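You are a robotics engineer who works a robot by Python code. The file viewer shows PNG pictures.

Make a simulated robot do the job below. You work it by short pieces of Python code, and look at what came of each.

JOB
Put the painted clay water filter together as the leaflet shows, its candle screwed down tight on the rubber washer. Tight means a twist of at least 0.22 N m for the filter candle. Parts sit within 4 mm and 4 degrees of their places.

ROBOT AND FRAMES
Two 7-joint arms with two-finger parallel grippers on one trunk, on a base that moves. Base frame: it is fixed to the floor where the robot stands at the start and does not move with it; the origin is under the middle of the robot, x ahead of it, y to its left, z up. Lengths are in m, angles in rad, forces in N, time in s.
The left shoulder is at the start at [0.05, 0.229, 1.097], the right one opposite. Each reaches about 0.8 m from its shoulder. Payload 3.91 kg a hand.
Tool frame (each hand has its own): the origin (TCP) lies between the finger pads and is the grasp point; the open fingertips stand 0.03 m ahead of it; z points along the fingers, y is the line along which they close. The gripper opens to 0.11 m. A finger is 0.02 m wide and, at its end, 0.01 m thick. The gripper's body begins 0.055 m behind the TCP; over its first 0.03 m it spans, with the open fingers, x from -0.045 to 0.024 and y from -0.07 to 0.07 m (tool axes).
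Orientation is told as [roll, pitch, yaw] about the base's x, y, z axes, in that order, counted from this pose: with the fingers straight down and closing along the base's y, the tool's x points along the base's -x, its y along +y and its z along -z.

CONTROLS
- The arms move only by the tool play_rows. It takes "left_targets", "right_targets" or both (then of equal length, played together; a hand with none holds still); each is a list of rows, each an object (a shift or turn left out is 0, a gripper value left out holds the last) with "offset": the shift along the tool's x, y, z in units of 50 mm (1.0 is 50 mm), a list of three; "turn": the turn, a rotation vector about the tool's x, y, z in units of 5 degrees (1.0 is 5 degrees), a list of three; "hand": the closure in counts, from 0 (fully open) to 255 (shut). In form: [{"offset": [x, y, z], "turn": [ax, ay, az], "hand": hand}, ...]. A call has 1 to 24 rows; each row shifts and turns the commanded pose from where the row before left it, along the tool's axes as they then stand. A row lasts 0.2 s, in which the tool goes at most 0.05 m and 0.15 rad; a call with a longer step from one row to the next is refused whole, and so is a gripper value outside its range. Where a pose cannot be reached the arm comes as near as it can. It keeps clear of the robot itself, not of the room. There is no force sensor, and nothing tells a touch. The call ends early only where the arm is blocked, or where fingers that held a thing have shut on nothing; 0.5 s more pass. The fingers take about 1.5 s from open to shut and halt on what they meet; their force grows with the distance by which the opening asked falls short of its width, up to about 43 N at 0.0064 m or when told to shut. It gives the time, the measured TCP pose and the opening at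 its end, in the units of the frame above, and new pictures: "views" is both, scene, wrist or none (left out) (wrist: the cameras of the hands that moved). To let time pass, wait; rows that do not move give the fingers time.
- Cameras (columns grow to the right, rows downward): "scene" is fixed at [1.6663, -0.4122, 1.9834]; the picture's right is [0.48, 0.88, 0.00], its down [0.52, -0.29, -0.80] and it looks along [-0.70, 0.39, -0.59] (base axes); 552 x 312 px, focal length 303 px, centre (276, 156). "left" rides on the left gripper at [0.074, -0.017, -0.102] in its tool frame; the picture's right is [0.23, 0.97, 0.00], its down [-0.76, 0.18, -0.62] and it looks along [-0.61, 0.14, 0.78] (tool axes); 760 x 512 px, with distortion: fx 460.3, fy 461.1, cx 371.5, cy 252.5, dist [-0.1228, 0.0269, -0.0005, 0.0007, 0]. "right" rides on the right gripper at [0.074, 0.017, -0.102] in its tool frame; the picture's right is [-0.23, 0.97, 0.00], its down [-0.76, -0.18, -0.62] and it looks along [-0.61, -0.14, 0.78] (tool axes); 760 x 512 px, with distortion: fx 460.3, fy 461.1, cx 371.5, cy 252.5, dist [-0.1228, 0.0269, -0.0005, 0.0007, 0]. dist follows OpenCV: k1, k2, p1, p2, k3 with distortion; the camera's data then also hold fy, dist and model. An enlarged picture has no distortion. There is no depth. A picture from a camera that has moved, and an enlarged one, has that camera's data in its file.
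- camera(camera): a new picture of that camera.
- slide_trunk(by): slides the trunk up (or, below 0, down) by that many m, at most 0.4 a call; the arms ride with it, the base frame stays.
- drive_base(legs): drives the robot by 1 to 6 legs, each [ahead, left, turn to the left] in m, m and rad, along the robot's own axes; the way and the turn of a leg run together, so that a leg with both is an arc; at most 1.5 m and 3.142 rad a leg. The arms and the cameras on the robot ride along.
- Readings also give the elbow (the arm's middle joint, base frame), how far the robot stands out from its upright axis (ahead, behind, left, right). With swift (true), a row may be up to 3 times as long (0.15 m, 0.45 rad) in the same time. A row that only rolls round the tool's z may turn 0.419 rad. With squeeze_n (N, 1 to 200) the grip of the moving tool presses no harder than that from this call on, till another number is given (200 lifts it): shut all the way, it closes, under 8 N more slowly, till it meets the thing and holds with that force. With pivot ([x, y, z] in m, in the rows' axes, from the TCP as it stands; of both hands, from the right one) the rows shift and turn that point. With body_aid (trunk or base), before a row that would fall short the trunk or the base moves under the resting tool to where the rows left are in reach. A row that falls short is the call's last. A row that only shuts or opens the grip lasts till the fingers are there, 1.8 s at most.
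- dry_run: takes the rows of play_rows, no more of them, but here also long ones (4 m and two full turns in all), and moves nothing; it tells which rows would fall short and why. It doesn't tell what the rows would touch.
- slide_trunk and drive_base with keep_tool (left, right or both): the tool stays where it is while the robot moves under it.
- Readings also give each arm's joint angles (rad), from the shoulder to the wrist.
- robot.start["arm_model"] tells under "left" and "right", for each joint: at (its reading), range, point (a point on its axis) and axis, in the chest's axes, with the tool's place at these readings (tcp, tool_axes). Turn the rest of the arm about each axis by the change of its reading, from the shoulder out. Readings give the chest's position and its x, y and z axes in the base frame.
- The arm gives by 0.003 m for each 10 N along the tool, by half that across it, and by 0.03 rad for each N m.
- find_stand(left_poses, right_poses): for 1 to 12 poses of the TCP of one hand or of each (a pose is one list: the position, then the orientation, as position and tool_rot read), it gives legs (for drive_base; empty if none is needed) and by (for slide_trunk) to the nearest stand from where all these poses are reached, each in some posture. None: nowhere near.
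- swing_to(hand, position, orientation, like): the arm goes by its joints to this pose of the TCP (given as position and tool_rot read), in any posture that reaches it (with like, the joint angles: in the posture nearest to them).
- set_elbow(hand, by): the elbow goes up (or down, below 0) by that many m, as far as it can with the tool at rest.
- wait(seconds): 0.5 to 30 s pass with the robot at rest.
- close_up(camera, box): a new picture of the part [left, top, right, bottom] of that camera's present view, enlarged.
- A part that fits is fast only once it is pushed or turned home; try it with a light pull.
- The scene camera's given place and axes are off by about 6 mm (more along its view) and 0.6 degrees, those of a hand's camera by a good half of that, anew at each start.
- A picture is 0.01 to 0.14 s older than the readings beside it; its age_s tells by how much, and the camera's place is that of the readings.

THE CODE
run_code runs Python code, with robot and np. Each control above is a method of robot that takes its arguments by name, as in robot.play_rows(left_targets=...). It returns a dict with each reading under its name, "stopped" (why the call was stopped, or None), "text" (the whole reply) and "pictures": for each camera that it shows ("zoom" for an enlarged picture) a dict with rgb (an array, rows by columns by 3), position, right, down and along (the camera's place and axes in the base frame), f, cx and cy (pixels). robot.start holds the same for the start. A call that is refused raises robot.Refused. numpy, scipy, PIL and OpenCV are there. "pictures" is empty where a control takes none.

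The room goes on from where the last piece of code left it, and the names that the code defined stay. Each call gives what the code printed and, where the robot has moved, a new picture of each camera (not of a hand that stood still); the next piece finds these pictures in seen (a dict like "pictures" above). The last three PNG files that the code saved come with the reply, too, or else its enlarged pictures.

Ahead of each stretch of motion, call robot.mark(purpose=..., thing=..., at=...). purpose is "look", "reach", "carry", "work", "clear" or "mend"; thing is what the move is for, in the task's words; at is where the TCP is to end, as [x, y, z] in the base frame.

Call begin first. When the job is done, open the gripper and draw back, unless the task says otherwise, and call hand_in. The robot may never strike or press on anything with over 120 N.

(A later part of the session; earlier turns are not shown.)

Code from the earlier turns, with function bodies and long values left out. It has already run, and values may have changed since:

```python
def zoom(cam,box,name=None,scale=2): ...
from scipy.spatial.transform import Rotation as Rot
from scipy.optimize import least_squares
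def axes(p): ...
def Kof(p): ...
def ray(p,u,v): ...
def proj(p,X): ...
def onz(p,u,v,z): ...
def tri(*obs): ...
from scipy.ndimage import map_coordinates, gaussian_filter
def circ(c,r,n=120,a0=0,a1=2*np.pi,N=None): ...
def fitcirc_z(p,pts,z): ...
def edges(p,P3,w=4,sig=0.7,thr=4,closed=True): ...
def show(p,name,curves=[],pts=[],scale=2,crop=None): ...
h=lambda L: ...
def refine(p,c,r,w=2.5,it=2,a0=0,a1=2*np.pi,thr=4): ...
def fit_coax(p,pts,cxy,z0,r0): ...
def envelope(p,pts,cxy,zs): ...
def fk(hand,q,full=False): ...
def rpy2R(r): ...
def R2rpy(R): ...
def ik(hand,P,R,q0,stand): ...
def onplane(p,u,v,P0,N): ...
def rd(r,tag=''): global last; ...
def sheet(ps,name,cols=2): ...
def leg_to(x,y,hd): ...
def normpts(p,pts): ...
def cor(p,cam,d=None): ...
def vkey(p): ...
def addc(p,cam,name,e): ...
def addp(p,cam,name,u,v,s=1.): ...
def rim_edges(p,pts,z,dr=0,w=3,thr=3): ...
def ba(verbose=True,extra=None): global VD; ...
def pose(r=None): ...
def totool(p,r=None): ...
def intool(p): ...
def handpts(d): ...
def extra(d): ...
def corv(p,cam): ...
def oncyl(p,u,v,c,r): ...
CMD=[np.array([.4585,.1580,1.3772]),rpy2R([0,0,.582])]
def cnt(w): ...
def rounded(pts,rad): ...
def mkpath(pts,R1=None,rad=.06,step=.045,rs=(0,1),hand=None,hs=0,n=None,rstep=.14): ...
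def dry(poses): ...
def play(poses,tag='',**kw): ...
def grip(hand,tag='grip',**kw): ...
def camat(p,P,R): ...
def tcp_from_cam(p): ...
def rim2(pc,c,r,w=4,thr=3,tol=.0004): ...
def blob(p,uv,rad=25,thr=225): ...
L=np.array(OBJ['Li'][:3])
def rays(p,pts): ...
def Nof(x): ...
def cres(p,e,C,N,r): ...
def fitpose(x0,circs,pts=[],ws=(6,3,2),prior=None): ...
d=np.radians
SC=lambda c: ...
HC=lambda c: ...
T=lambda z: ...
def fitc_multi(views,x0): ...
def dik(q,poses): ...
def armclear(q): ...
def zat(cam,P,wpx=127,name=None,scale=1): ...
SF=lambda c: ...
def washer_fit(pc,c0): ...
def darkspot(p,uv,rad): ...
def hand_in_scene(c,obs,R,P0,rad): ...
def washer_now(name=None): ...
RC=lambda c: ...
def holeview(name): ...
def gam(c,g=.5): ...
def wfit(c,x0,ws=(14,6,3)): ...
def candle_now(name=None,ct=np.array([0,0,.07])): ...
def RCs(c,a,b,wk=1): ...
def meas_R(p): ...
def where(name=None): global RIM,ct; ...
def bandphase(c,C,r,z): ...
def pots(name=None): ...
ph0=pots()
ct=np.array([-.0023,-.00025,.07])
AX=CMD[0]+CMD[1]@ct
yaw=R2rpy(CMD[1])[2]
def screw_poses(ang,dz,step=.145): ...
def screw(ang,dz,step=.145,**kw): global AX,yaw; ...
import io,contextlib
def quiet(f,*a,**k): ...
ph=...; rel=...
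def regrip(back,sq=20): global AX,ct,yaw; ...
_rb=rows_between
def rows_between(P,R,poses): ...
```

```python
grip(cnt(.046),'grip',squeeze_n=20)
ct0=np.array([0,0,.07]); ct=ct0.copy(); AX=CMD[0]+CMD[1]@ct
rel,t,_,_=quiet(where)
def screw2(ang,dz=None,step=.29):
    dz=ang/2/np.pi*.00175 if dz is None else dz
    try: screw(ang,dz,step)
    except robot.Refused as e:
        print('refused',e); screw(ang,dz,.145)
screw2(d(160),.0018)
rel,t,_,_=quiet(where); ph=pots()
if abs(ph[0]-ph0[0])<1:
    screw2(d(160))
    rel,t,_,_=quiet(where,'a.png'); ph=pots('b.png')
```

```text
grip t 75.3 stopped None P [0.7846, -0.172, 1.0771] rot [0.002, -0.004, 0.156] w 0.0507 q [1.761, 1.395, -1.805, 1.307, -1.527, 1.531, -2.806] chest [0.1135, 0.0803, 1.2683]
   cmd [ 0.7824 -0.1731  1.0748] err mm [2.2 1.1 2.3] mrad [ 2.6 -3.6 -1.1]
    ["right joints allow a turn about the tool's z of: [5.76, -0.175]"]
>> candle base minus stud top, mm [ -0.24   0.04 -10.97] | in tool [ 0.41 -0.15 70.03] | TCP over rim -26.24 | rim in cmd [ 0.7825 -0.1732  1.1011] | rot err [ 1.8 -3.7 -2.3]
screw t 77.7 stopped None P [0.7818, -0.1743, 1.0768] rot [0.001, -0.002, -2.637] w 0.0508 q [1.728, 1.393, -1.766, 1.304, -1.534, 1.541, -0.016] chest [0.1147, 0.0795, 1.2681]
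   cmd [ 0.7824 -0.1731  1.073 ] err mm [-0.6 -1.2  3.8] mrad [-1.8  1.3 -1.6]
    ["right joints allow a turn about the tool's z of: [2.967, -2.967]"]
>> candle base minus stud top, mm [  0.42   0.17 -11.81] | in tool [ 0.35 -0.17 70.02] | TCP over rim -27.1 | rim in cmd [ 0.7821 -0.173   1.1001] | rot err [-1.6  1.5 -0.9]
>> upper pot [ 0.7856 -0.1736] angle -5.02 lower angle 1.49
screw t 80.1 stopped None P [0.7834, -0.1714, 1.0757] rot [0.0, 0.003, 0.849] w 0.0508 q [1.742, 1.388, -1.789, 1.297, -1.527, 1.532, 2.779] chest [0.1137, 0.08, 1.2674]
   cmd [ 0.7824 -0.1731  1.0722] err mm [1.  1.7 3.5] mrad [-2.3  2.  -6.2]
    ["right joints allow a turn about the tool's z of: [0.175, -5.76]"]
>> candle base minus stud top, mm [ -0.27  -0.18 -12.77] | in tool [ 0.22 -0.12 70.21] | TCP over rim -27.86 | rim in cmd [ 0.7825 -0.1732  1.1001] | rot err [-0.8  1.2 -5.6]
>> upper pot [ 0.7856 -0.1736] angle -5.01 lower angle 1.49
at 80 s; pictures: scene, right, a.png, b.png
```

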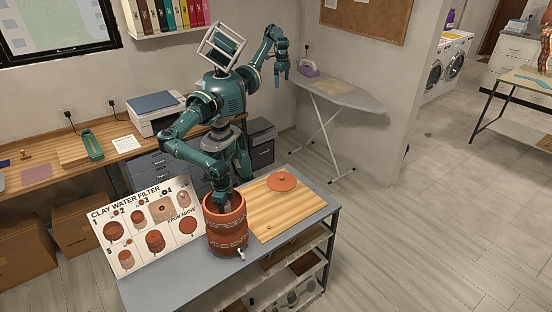

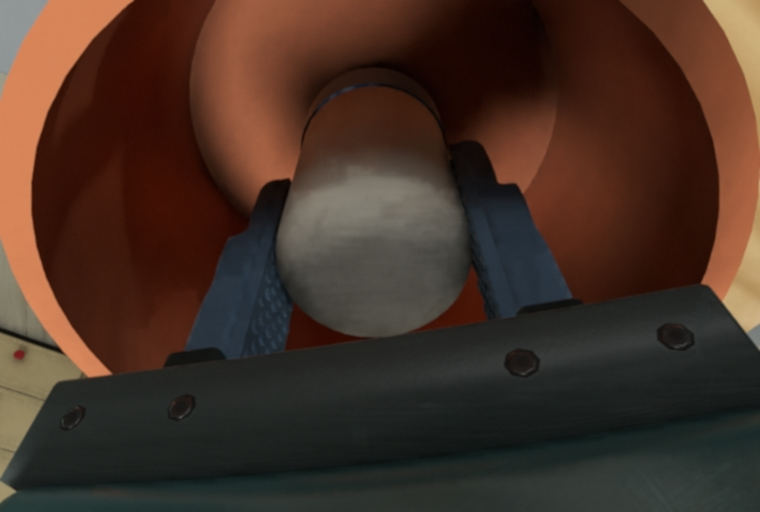

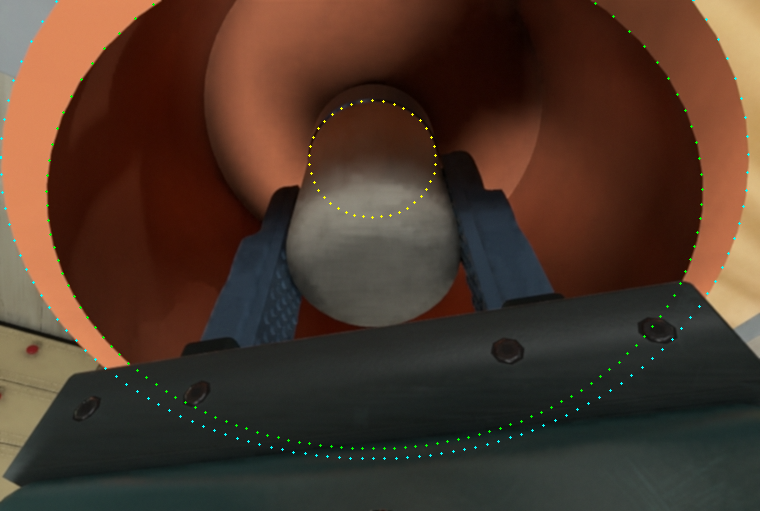

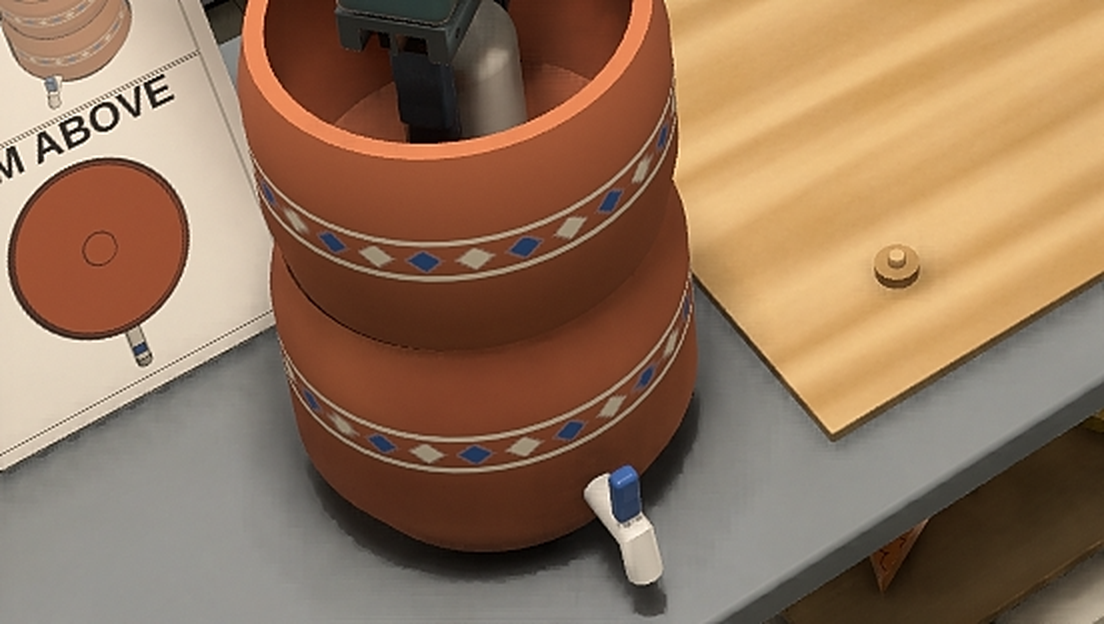

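```python
t=regrip(d(320))
grip(cnt(.046),'grip',squeeze_n=20)
ct=ct0.copy(); AX=CMD[0]+CMD[1]@ct
rel,t,_,_=quiet(where)
def lag(r): return Rot.from_matrix(meas_R(r)@CMD[1].T).as_rotvec()[2]*1000
for k in range(8):
    screw2(d(40),.0012 if k==0 else None,.24)
    rel,t,r,_=quiet(where,'a.png'); ph=pots('b.png')
    if abs(ph[0]-ph0[0])>.5 or lag(r)>1.5: break
print('k',k)
```

```text
open t 80.8 stopped None P [0.7837, -0.1712, 1.0735] rot [0.0, 0.003, 0.849] w 0.0684 q [1.738, 1.388, -1.791, 1.3, -1.527, 1.529, 2.782] chest [0.1125, 0.0795, 1.2687]
   cmd [ 0.7824 -0.1731  1.0722] err mm [1.3 1.9 1.3] mrad [-2.3  2.  -6.2]
    ["right joints allow a turn about the tool's z of: [0.175, -5.76]"]
roll back t 84.3 stopped None P [0.7835, -0.1711, 1.0729] rot [-0.001, -0.005, 0.161] w 0.0684 q [1.695, 1.396, -1.737, 1.306, -1.538, 1.529, -2.812] chest [0.1127, 0.0795, 1.2685]
   cmd [ 0.7824 -0.1731  1.0722] err mm [1.1 2.  0.7] mrad [-0.2 -5.1  3.9]
    ["right joints allow a turn about the tool's z of: [5.76, -0.175]"]
>> candle base minus stud top, mm [ -0.4    0.08 -12.41] | in tool [ 0.85 -0.98 67.03] | TCP over rim -30.67 | rim in cmd [ 0.7825 -0.1741  1.1029] | rot err [ 2.2 -5.1  3.1]
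grip t 85.7 stopped None P [0.7831, -0.1719, 1.0718] rot [0.001, -0.005, 0.154] w 0.0509 q [1.693, 1.396, -1.737, 1.307, -1.539, 1.529, -2.805] chest [0.1129, 0.0791, 1.2685]
   cmd [ 0.7824 -0.1731  1.0722] err mm [ 0.7  1.2 -0.4] mrad [ 1.8 -4.8 -3.1]
    ["right joints allow a turn about the tool's z of: [5.76, -0.175]"]
>> candle base minus stud top, mm [ -0.18   0.02 -13.05] | in tool [ 0.77 -0.17 67.53] | TCP over rim -30.82 | rim in cmd [ 0.7821 -0.1733  1.1031] | rot err [ 1.3 -4.2 -3.4]
screw t 86.8 stopped None P [0.783, -0.1723, 1.0716] rot [0.0, -0.004, -0.541] w 0.0509 q [1.679, 1.395, -1.728, 1.306, -1.543, 1.524, -2.112] chest [0.1149, 0.0793, 1.2711]
   cmd [ 0.7824 -0.1731  1.071 ] err mm [0.6 0.8 0.6] mrad [-2.1 -3.4  0. ]
    ["right joints allow a turn about the tool's z of: [5.061, -0.873]"]
>> candle base minus stud top, mm [ -0.12   0.1  -13.3 ] | in tool [ 0.77 -0.18 67.58] | TCP over rim -31.01 | rim in cmd [ 0.782  -0.1731  1.1021] | rot err [-2.4 -3.9  1.4]
>> upper pot [ 0.7856 -0.1736] angle -5.03 lower angle 1.51
screw t 87.9 stopped None P [0.7827, -0.1737, 1.0734] rot [0.0, -0.006, -1.24] w 0.0505 q [1.649, 1.396, -1.691, 1.306, -1.552, 1.532, -1.41] chest [0.1149, 0.0793, 1.2711]
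   cmd [ 0.7824 -0.1731  1.0708] err mm [ 0.3 -0.6  2.6] mrad [-5.7 -2.  -0.8]
    ["right joints allow a turn about the tool's z of: [4.363, -1.571]"]
>> candle base minus stud top, mm [  0.     0.06 -13.38] | in tool [ 0.78 -0.16 67.52] | TCP over rim -31.15 | rim in cmd [ 0.7822 -0.1728  1.102 ] | rot err [-5.  -2.9 -1. ]
>> upper pot [ 0.7856 -0.1736] angle -5.04 lower angle 1.52
screw t 88.8 stopped None P [0.7817, -0.1729, 1.0729] rot [0.001, -0.003, -1.94] w 0.0505 q [1.62, 1.396, -1.656, 1.306, -1.555, 1.539, -0.714] chest [0.1148, 0.0795, 1.2711]
   cmd [ 0.7824 -0.1731  1.0707] err mm [-0.7  0.2  2.2] mrad [-3.2  0.1 -2.7]
    ["right joints allow a turn about the tool's z of: [3.665, -2.269]"]
>> candle base minus stud top, mm [  0.24   0.47 -13.04] | in tool [ 0.93 -0.16 66.87] | TCP over rim -31.47 | rim in cmd [ 0.7823 -0.1728  1.1021] | rot err [-3.1  1.  -0.9]
>> upper pot [ 0.7856 -0.1736] angle -5.03 lower angle 1.52
screw t 89.7 stopped None P [0.7814, -0.1725, 1.0727] rot [0.002, -0.004, -2.636] w 0.0505 q [1.59, 1.396, -1.623, 1.306, -1.56, 1.545, -0.014] chest [0.1147, 0.0793, 1.2711]
   cmd [ 0.7824 -0.1731  1.0705] err mm [-1.   0.6  2.2] mrad [-3.7  2.5 -0.6]
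    ["right joints allow a turn about the tool's z of: [2.967, -2.967]"]
>> candle base minus stud top, mm [ -0.04  -0.07 -13.94] | in tool [ 0.65 -0.2  67.67] | TCP over rim -31.56 | rim in cmd [ 0.7827 -0.1727  1.102 ] | rot err [-3.   3.4 -1.2]
>> upper pot [ 0.7856 -0.1736] angle -5.01 lower angle 1.47
screw t 90.7 stopped None P [0.7823, -0.1707, 1.0713] rot [0.002, 0.0, 2.953] w 0.0505 q [1.655, 1.396, -1.702, 1.307, -1.545, 1.531, 0.681] chest [0.1146, 0.0797, 1.2711]
   cmd [ 0.7824 -0.1731  1.0703] err mm [-0.1  2.4  1. ] mrad [-2.   0.4  3.4]
    ["right joints allow a turn about the tool's z of: [2.269, -3.665]"]
>> candle base minus stud top, mm [ -0.09  -0.01 -14.58] | in tool [ 0.45 -0.23 68.14] | TCP over rim -31.74 | rim in cmd [ 0.7828 -0.173   1.102 ] | rot err [-1.4  1.9  2.6]
>> upper pot [ 0.7856 -0.1736] angle -5.03 lower angle 1.5
k 4
at 91 s; pictures: scene, right, a.png, b.png
```

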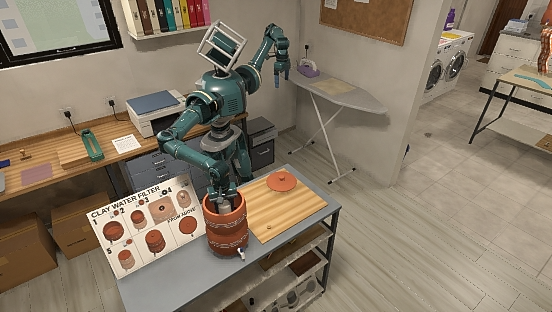

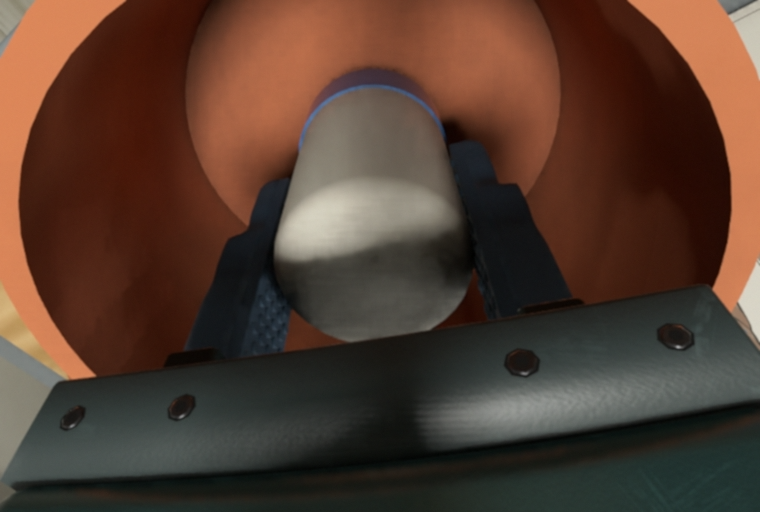

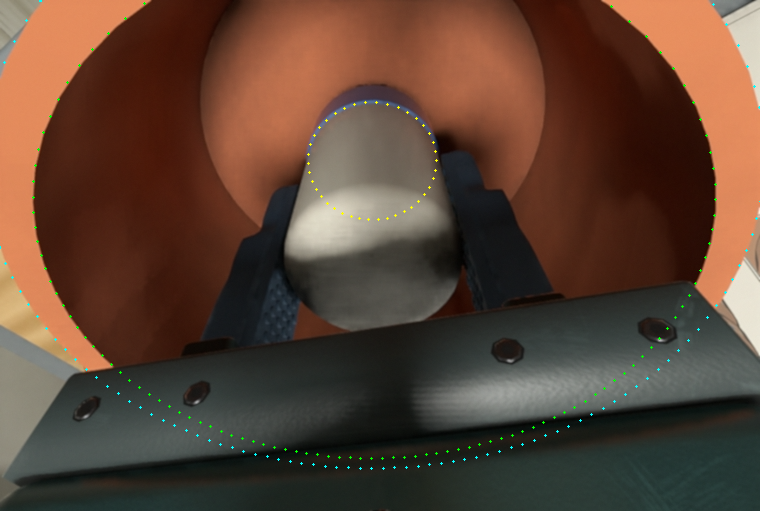

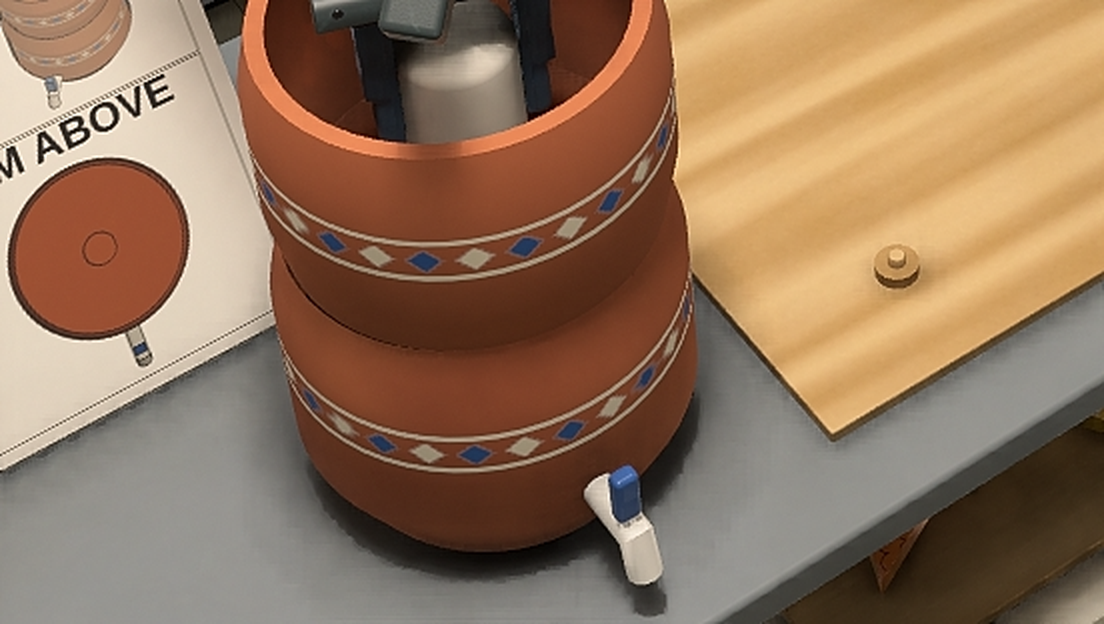

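```python
for k in range(6):
    screw2(d(20),.0018 if k==0 else None,.18)
    rel,t,r,_=quiet(where,'a.png'); ph=pots('b.png')
    if abs(ph[0]-ph0[0])>.7 or lag(r)>9: break
print('k',k)
```

```text
screw t 91.6 stopped None P [0.7824, -0.1704, 1.0712] rot [0.002, 0.0, 2.6] w 0.0505 q [1.641, 1.395, -1.684, 1.304, -1.548, 1.531, 1.031] chest [0.1138, 0.0801, 1.2702]
   cmd [ 0.7824 -0.1731  1.0685] err mm [0.  2.7 2.7] mrad [-1.7  1.  -0.6]
    ["right joints allow a turn about the tool's z of: [1.92, -4.014]"]
>> candle base minus stud top, mm [  0.03  -0.04 -14.69] | in tool [ 0.41 -0.22 68.1 ] | TCP over rim -31.89 | rim in cmd [ 0.7828 -0.1731  1.1004] | rot err [-0.9  0.8 -0.6]
>> upper pot [ 0.7856 -0.1736] angle -5.03 lower angle 1.52
screw t 92.3 stopped None P [0.7826, -0.1702, 1.0711] rot [0.001, 0.001, 2.25] w 0.0505 q [1.625, 1.395, -1.667, 1.302, -1.55, 1.534, 1.379] chest [0.1139, 0.0801, 1.2702]
   cmd [ 0.7824 -0.1731  1.0684] err mm [0.2 2.9 2.7] mrad [-1.4  0.1 -1.5]
    ["right joints allow a turn about the tool's z of: [1.571, -4.363]"]
>> candle base minus stud top, mm [  0.04  -0.1  -14.7 ] | in tool [ 0.45 -0.19 67.99] | TCP over rim -32.01 | rim in cmd [ 0.7827 -0.1733  1.1004] | rot err [-0.8  0.8 -0.2]
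>> upper pot [ 0.7856 -0.1736] angle -5.05 lower angle 1.51
screw t 93.1 stopped None P [0.7824, -0.171, 1.0713] rot [0.002, 0.003, 1.902] w 0.0505 q [1.611, 1.393, -1.651, 1.302, -1.555, 1.536, 1.73] chest [0.1138, 0.0801, 1.2702]
   cmd [ 0.7824 -0.1731  1.0683] err mm [0.  2.1 3. ] mrad [-3.5  0.9 -0.4]
    ["right joints allow a turn about the tool's z of: [1.222, -4.712]"]
>> candle base minus stud top, mm [ -0.02  -0.15 -14.76] | in tool [ 0.4  -0.16 67.93] | TCP over rim -32.12 | rim in cmd [ 0.7826 -0.1734  1.1004] | rot err [-2.2  1.2 -0.8]
>> upper pot [ 0.7856 -0.1736] angle -5.01 lower angle 1.51
screw t 93.9 stopped None P [0.7827, -0.1709, 1.0712] rot [0.002, 0.0, 1.551] w 0.0505 q [1.597, 1.395, -1.634, 1.302, -1.557, 1.539, 2.079] chest [0.1142, 0.0803, 1.2701]
   cmd [ 0.7824 -0.1731  1.0682] err mm [0.3 2.2 3. ] mrad [ 0.   2.  -2.4]
    ["right joints allow a turn about the tool's z of: [0.873, -5.061]"]
>> candle base minus stud top, mm [ -0.09   0.06 -14.97] | in tool [ 0.35 -0.17 68.11] | TCP over rim -32.16 | rim in cmd [ 0.7825 -0.1735  1.1003] | rot err [-0.8  2.5 -2.3]
>> upper pot [ 0.7856 -0.1736] angle -5.02 lower angle 1.5
screw t 94.6 stopped None P [0.7829, -0.171, 1.0711] rot [0.0, 0.003, 1.203] w 0.0505 q [1.583, 1.395, -1.616, 1.304, -1.562, 1.541, 2.428] chest [0.1133, 0.0812, 1.27]
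   cmd [ 0.7824 -0.1731  1.0681] err mm [0.5 2.1 3. ] mrad [-2.8  1.1 -1.3]
    ["right joints allow a turn about the tool's z of: [0.524, -5.411]"]
>> candle base minus stud top, mm [ -0.05  -0.11 -15.11] | in tool [ 0.36 -0.16 68.08] | TCP over rim -32.33 | rim in cmd [ 0.7825 -0.1735  1.1004] | rot err [-2.5  0.2 -0.3]
>> upper pot [ 0.7856 -0.1736] angle -5.03 lower angle 1.53
screw t 95.4 stopped None P [0.7827, -0.1724, 1.0709] rot [-0.001, 0.002, 0.857] w 0.0505 q [1.573, 1.393, -1.614, 1.3, -1.56, 1.531, 2.773] chest [0.1124, 0.08, 1.2734]
   cmd [ 0.7824 -0.1731  1.068 ] err mm [0.3 0.7 2.9] mrad [-2.2  0.6  1.8]
    ["right joints allow a turn about the tool's z of: [0.175, -5.76]"]
>> candle base minus stud top, mm [ -0.07  -0.07 -15.  ] | in tool [ 0.42 -0.16 67.89] | TCP over rim -32.4 | rim in cmd [ 0.7823 -0.1735  1.1004] | rot err [-1.5  0.3  1.3]
>> upper pot [ 0.7856 -0.1736] angle -5.01 lower angle 1.54
k 5
at 95 s; pictures: scene, right, a.png, b.png
```

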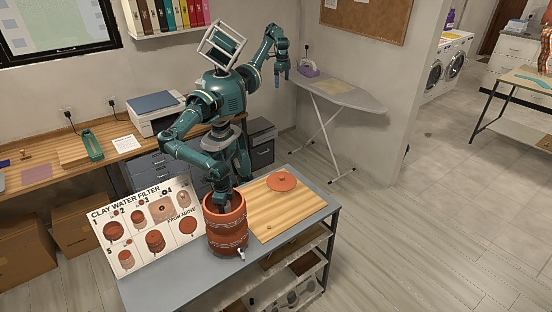

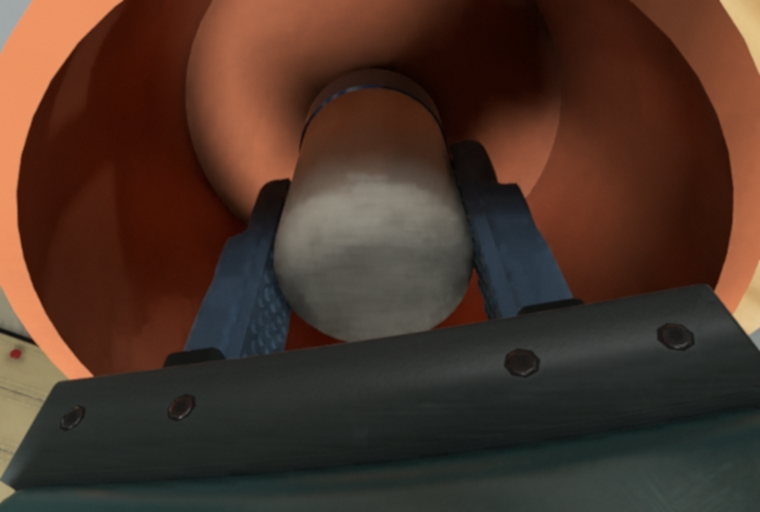

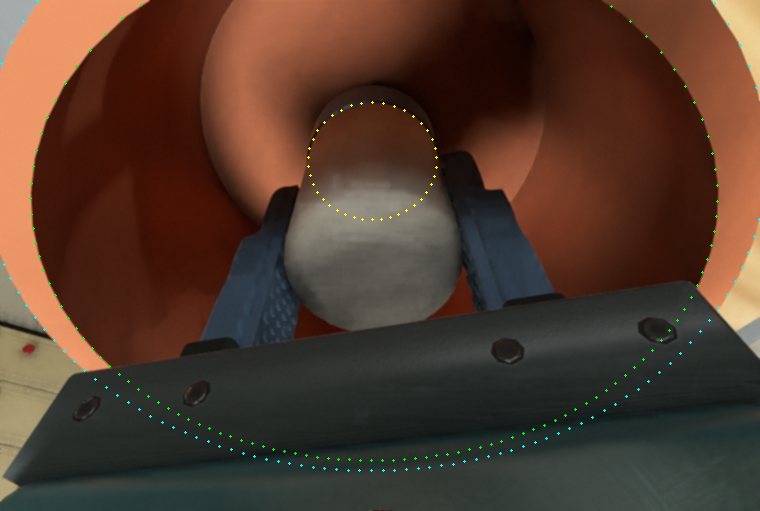

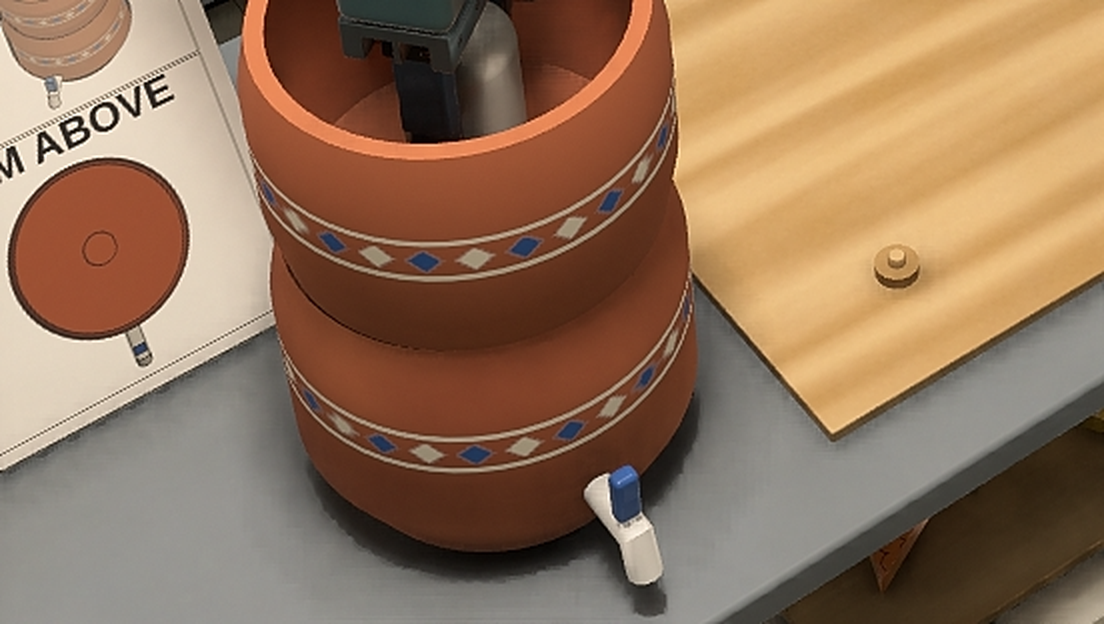

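```python
def regrip2(back):
    global yaw,AX,ct
    Pc=CMD[0]+[0,0,.0025]
    play([(Pc,CMD[1]),(Pc,CMD[1],cnt(.068))],'open')
    n=int(np.ceil(back/.41)); ps=[(Pc,rpy2R([0,0,yaw+back*k/n])) for k in range(1,n+1)]; yaw+=back
    play(ps+[(Pc,ps[-1][1],cnt(.046))],'roll back, grip',squeeze_n=20)
    ct=np.array([0,0,.068]); AX=CMD[0]+CMD[1]@ct
    return quiet(where)
regrip2(d(260))
for k in range(13):
    screw2(d(20),.003 if k==0 else None,.18)
    rel,t,r,_=quiet(where,'a.png'); ph=pots('b.png')
    if abs(ph[0]-ph0[0])>.7 or lag(r)>8: break
print('k',k)
```

```text
open t 96.2 stopped None P [0.7824, -0.1724, 1.0736] rot [-0.001, 0.002, 0.857] w 0.0681 q [1.574, 1.396, -1.613, 1.307, -1.562, 1.536, 2.777] chest [0.1126, 0.0796, 1.2733]
   cmd [ 0.7824 -0.1731  1.0705] err mm [0.  0.7 3.1] mrad [-2.2  0.6  1.8]
    ["right joints allow a turn about the tool's z of: [0.175, -5.76]"]
roll back, grip t 100.5 stopped None P [0.7822, -0.1723, 1.0719] rot [0.001, -0.002, -0.885] w 0.051 q [1.588, 1.396, -1.625, 1.302, -1.559, 1.534, -1.766] chest [0.1137, 0.0806, 1.2715]
   cmd [ 0.7824 -0.1731  1.0705] err mm [-0.2  0.8  1.4] mrad [-0.9 -2.   5.1]
    ["right joints allow a turn about the tool's z of: [4.712, -1.222]"]
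>> candle base minus stud top, mm [ -0.07   0.14 -14.3 ] | in tool [ 0.22 -0.23 68.16] | TCP over rim -31.44 | rim in cmd [ 0.7823 -0.1732  1.1019] | rot err [-0.6 -2.2  2.9]
screw t 101.3 stopped None P [0.7821, -0.1723, 1.0718] rot [0.002, -0.002, -1.235] w 0.0508 q [1.573, 1.395, -1.609, 1.3, -1.562, 1.536, -1.417] chest [0.1131, 0.0806, 1.2715]
   cmd [ 0.7824 -0.1731  1.0675] err mm [-0.3  0.8  4.3] mrad [-1.2 -2.5  4.2]
    ["right joints allow a turn about the tool's z of: [4.363, -1.571]"]
>> candle base minus stud top, mm [ -0.03   0.24 -14.4 ] | in tool [ 0.22 -0.23 68.16] | TCP over rim -31.54 | rim in cmd [ 0.7823 -0.1733  1.099 ] | rot err [-1.2 -2.   2.7]
>> upper pot [ 0.7856 -0.1736] angle -5.04 lower angle 1.52
screw t 102.0 stopped None P [0.782, -0.1724, 1.0717] rot [0.002, -0.002, -1.587] w 0.0508 q [1.56, 1.398, -1.592, 1.304, -1.566, 1.539, -1.065] chest [0.1129, 0.0805, 1.2715]
   cmd [ 0.7824 -0.1731  1.0674] err mm [-0.4  0.7  4.3] mrad [-2.  -2.   1.2]
    ["right joints allow a turn about the tool's z of: [4.014, -1.92]"]
>> candle base minus stud top, mm [  0.08   0.32 -14.09] | in tool [ 0.33 -0.2  67.72] | TCP over rim -31.67 | rim in cmd [ 0.7822 -0.1732  1.0991] | rot err [-1.9 -1.5  0.4]
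>> upper pot [ 0.7856 -0.1736] angle -5.01 lower angle 1.51
screw t 102.8 stopped None P [0.7819, -0.1723, 1.0716] rot [0.002, -0.002, -1.938] w 0.0508 q [1.546, 1.396, -1.576, 1.302, -1.569, 1.541, -0.716] chest [0.1126, 0.0803, 1.2716]
   cmd [ 0.7824 -0.1731  1.0673] err mm [-0.5  0.8  4.3] mrad [-2.6 -1.1 -0.7]
    ["right joints allow a turn about the tool's z of: [3.665, -2.269]"]
>> candle base minus stud top, mm [  0.17   0.29 -14.18] | in tool [ 0.34 -0.22 67.7 ] | TCP over rim -31.78 | rim in cmd [ 0.7822 -0.1731  1.0991] | rot err [-2.6 -1.  -0.2]
>> upper pot [ 0.7856 -0.1736] angle -5.03 lower angle 1.53
screw t 103.5 stopped None P [0.7818, -0.1723, 1.0715] rot [0.002, -0.002, -2.286] w 0.0508 q [1.625, 1.395, -1.67, 1.3, -1.552, 1.531, -0.37] chest [0.1127, 0.0798, 1.2708]
   cmd [ 0.7824 -0.1731  1.0672] err mm [-0.6  0.8  4.3] mrad [-2.8 -0.2  0.4]
    ["right joints allow a turn about the tool's z of: [3.316, -2.618]"]
>> candle base minus stud top, mm [  0.28   0.23 -14.41] | in tool [ 0.31 -0.23 67.8 ] | TCP over rim -31.91 | rim in cmd [ 0.7821 -0.1731  1.0991] | rot err [-3.2  0.4  0.8]
>> upper pot [ 0.7856 -0.1736] angle -5.03 lower angle 1.48
screw t 104.2 stopped None P [0.7818, -0.1722, 1.0714] rot [0.001, -0.001, -2.631] w 0.0508 q [1.613, 1.395, -1.653, 1.304, -1.555, 1.534, -0.019] chest [0.1132, 0.0796, 1.2708]
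   cmd [ 0.7824 -0.1731  1.0671] err mm [-0.6  0.9  4.3] mrad [-1.4  0.4  4.4]
    ["right joints allow a turn about the tool's z of: [2.967, -2.967]"]
>> candle base minus stud top, mm [  0.33   0.09 -14.74] | in tool [ 0.21 -0.22 68.05] | TCP over rim -31.98 | rim in cmd [ 0.7821 -0.173   1.0991] | rot err [-1.7  0.5  4.1]
>> upper pot [ 0.7856 -0.1736] angle -5.04 lower angle 1.53
screw t 104.9 stopped None P [0.7818, -0.1721, 1.0714] rot [0.002, 0.0, -2.973] w 0.0508 q [1.597, 1.395, -1.635, 1.304, -1.559, 1.538, 0.325] chest [0.1132, 0.0798, 1.2708]
   cmd [ 0.7824 -0.1731  1.067 ] err mm [-0.6  1.   4.4] mrad [-2.  -0.3 11.5]
    ["right joints allow a turn about the tool's z of: [2.618, -3.316]"]
>> candle base minus stud top, mm [  0.22  -0.04 -14.82] | in tool [ 0.2  -0.22 68.09] | TCP over rim -32.03 | rim in cmd [ 0.7822 -0.173   1.099 ] | rot err [-2.7  1.1  9.8]
>> upper pot [ 0.7856 -0.1736] angle -5.01 lower angle 1.53
k 5
at 105 s; pictures: scene, right, a.png, b.png
```

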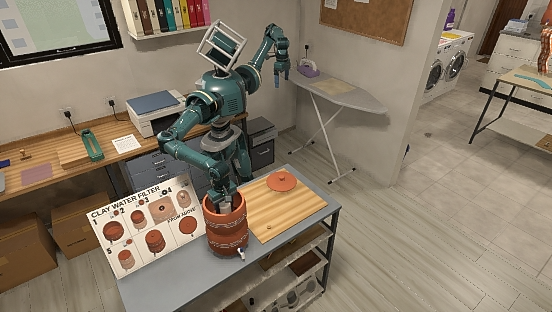

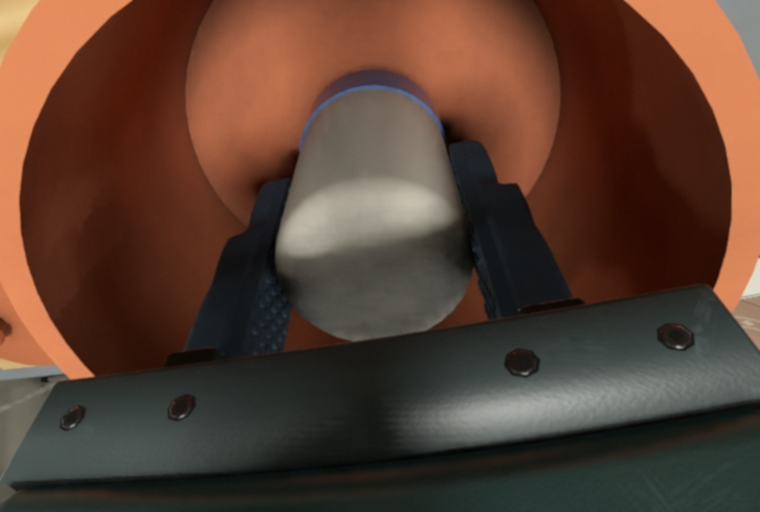

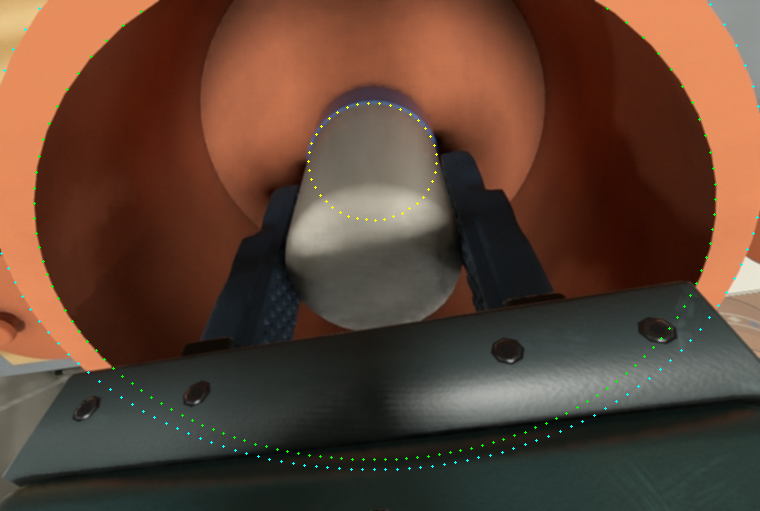

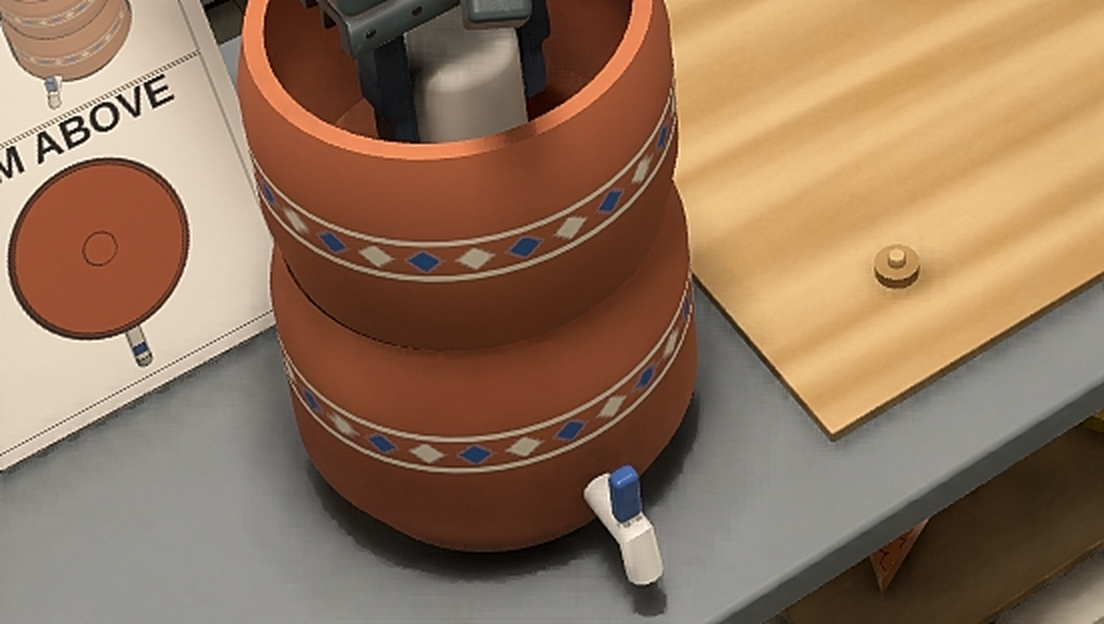

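```python
screw2(d(15),None,.1)
rel,t,r,_=quiet(where,'a.png'); ph=pots('b.png'); print(lag(r))
```

```text
screw t 106.0 stopped None P [0.7836, -0.1721, 1.0714] rot [0.001, 0.005, 3.049] w 0.0505 q [1.587, 1.395, -1.621, 1.304, -1.562, 1.534, 0.581] chest [0.1131, 0.0796, 1.2708]
   cmd [ 0.7824 -0.1731  1.0669] err mm [1.2 1.  4.5] mrad [-1.5 -4.9 12.1]
    ["right joints allow a turn about the tool's z of: [2.269, -3.491]"]
>> candle base minus stud top, mm [ -0.97   0.28 -22.2 ] | in tool [-2.39 -0.42 75.18] | TCP over rim -32.31 | rim in cmd [ 0.7814 -0.1728  1.0992] | rot err [-1.  -4.5 13.2]
>> upper pot [ 0.7855 -0.1735] angle -5.54 lower angle 1.51
13.181527393661874
at 106 s; pictures: scene, right, a.png, b.png
```

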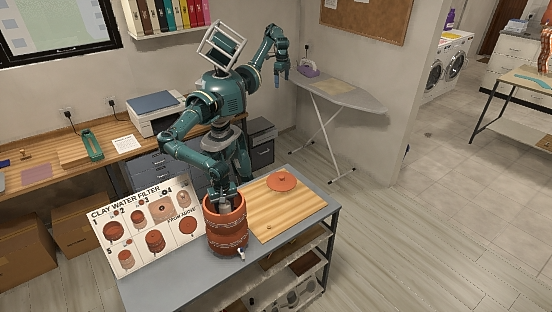

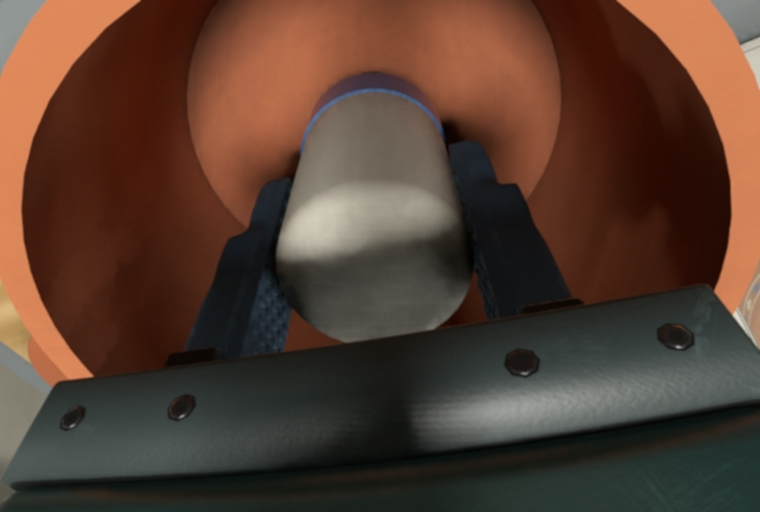

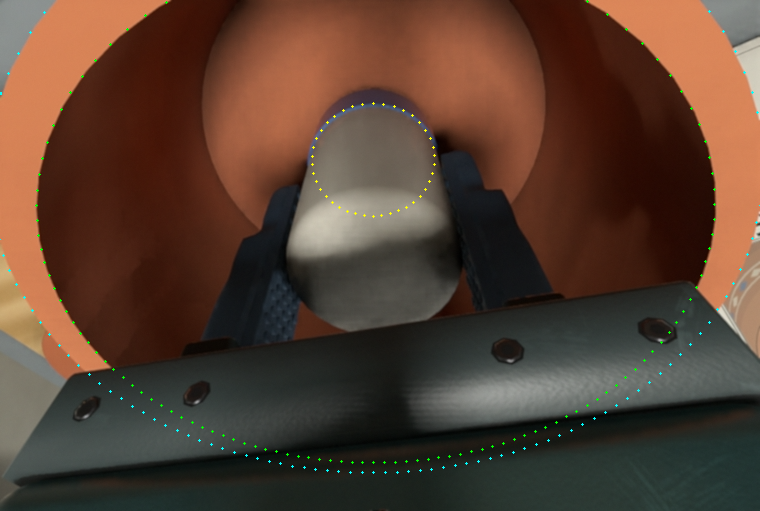

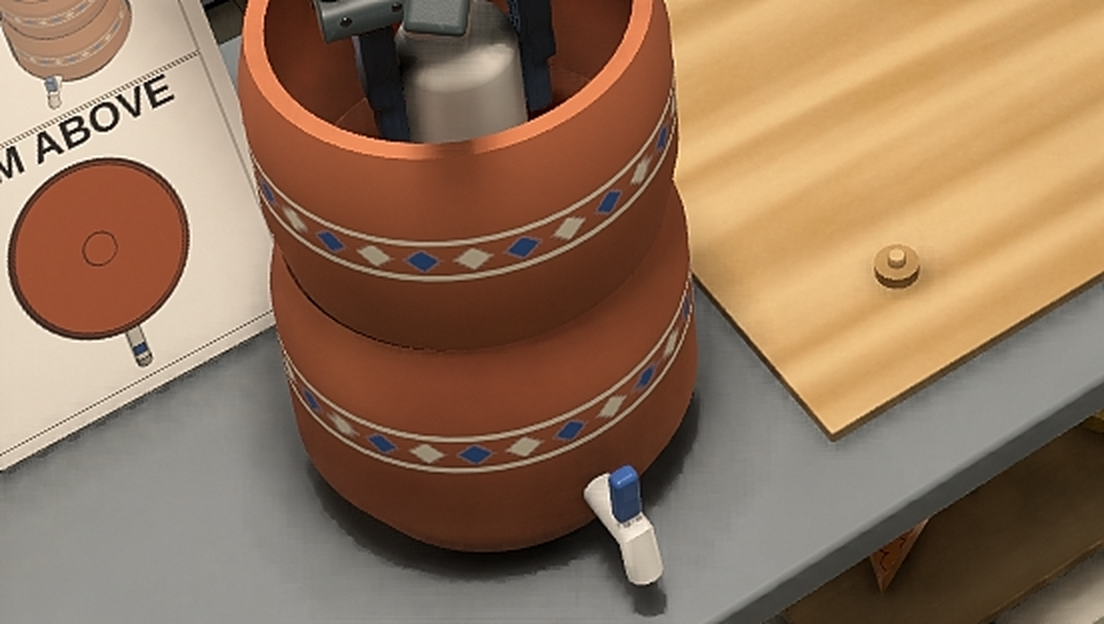

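```python
y0=last['right_tool_rot'][2]; q70=last['right_joint angles'][6]; zb=zoom('right',[633,215,760,300])
robot.mark(purpose='clear',thing='filter candle',at=[CMD[0][0],CMD[0][1],1.18])
Pc=CMD[0]+[0,0,.003]
play([(Pc,CMD[1],cnt(.07)),(Pc,CMD[1],cnt(.07))],'release candle')
print('spring back',(y0-last['right_tool_rot'][2])*1000,(last['right_joint angles'][6]-q70)*1000)
za=zoom('right',[633,215,760,300]); sheet([zb,za],'c.png')
ct=np.array([0,0,.068]); rel,t,r,_=quiet(where,'a.png'); ph=pots('b.png'); print(lag(r))
```

```text
release candle t 106.6 stopped None P [0.7832, -0.1728, 1.0731] rot [0.0, 0.005, 3.037] w 0.0696 q [1.588, 1.396, -1.62, 1.307, -1.564, 1.538, 0.597] chest [0.1135, 0.0792, 1.271]
   cmd [ 0.7824 -0.1731  1.0699] err mm [0.8 0.3 3.2] mrad [-0.5 -5.   0.1]
    ["right joints allow a turn about the tool's z of: [2.269, -3.491]"]
spring back 12.00000000000001 16.000000000000014
>> candle base minus stud top, mm [  1.41   0.05 -12.32] | in tool [ 0.05 -0.17 66.53] | TCP over rim -31.09 | rim in cmd [ 0.7813 -0.173   1.101 ] | rot err [-1.1 -4.3  0.1]
>> upper pot [ 0.7855 -0.1735] angle -5.57 lower angle 1.51
0.14504265754277243
at 107 s; pictures: scene, right, c.png, a.png, b.png
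```

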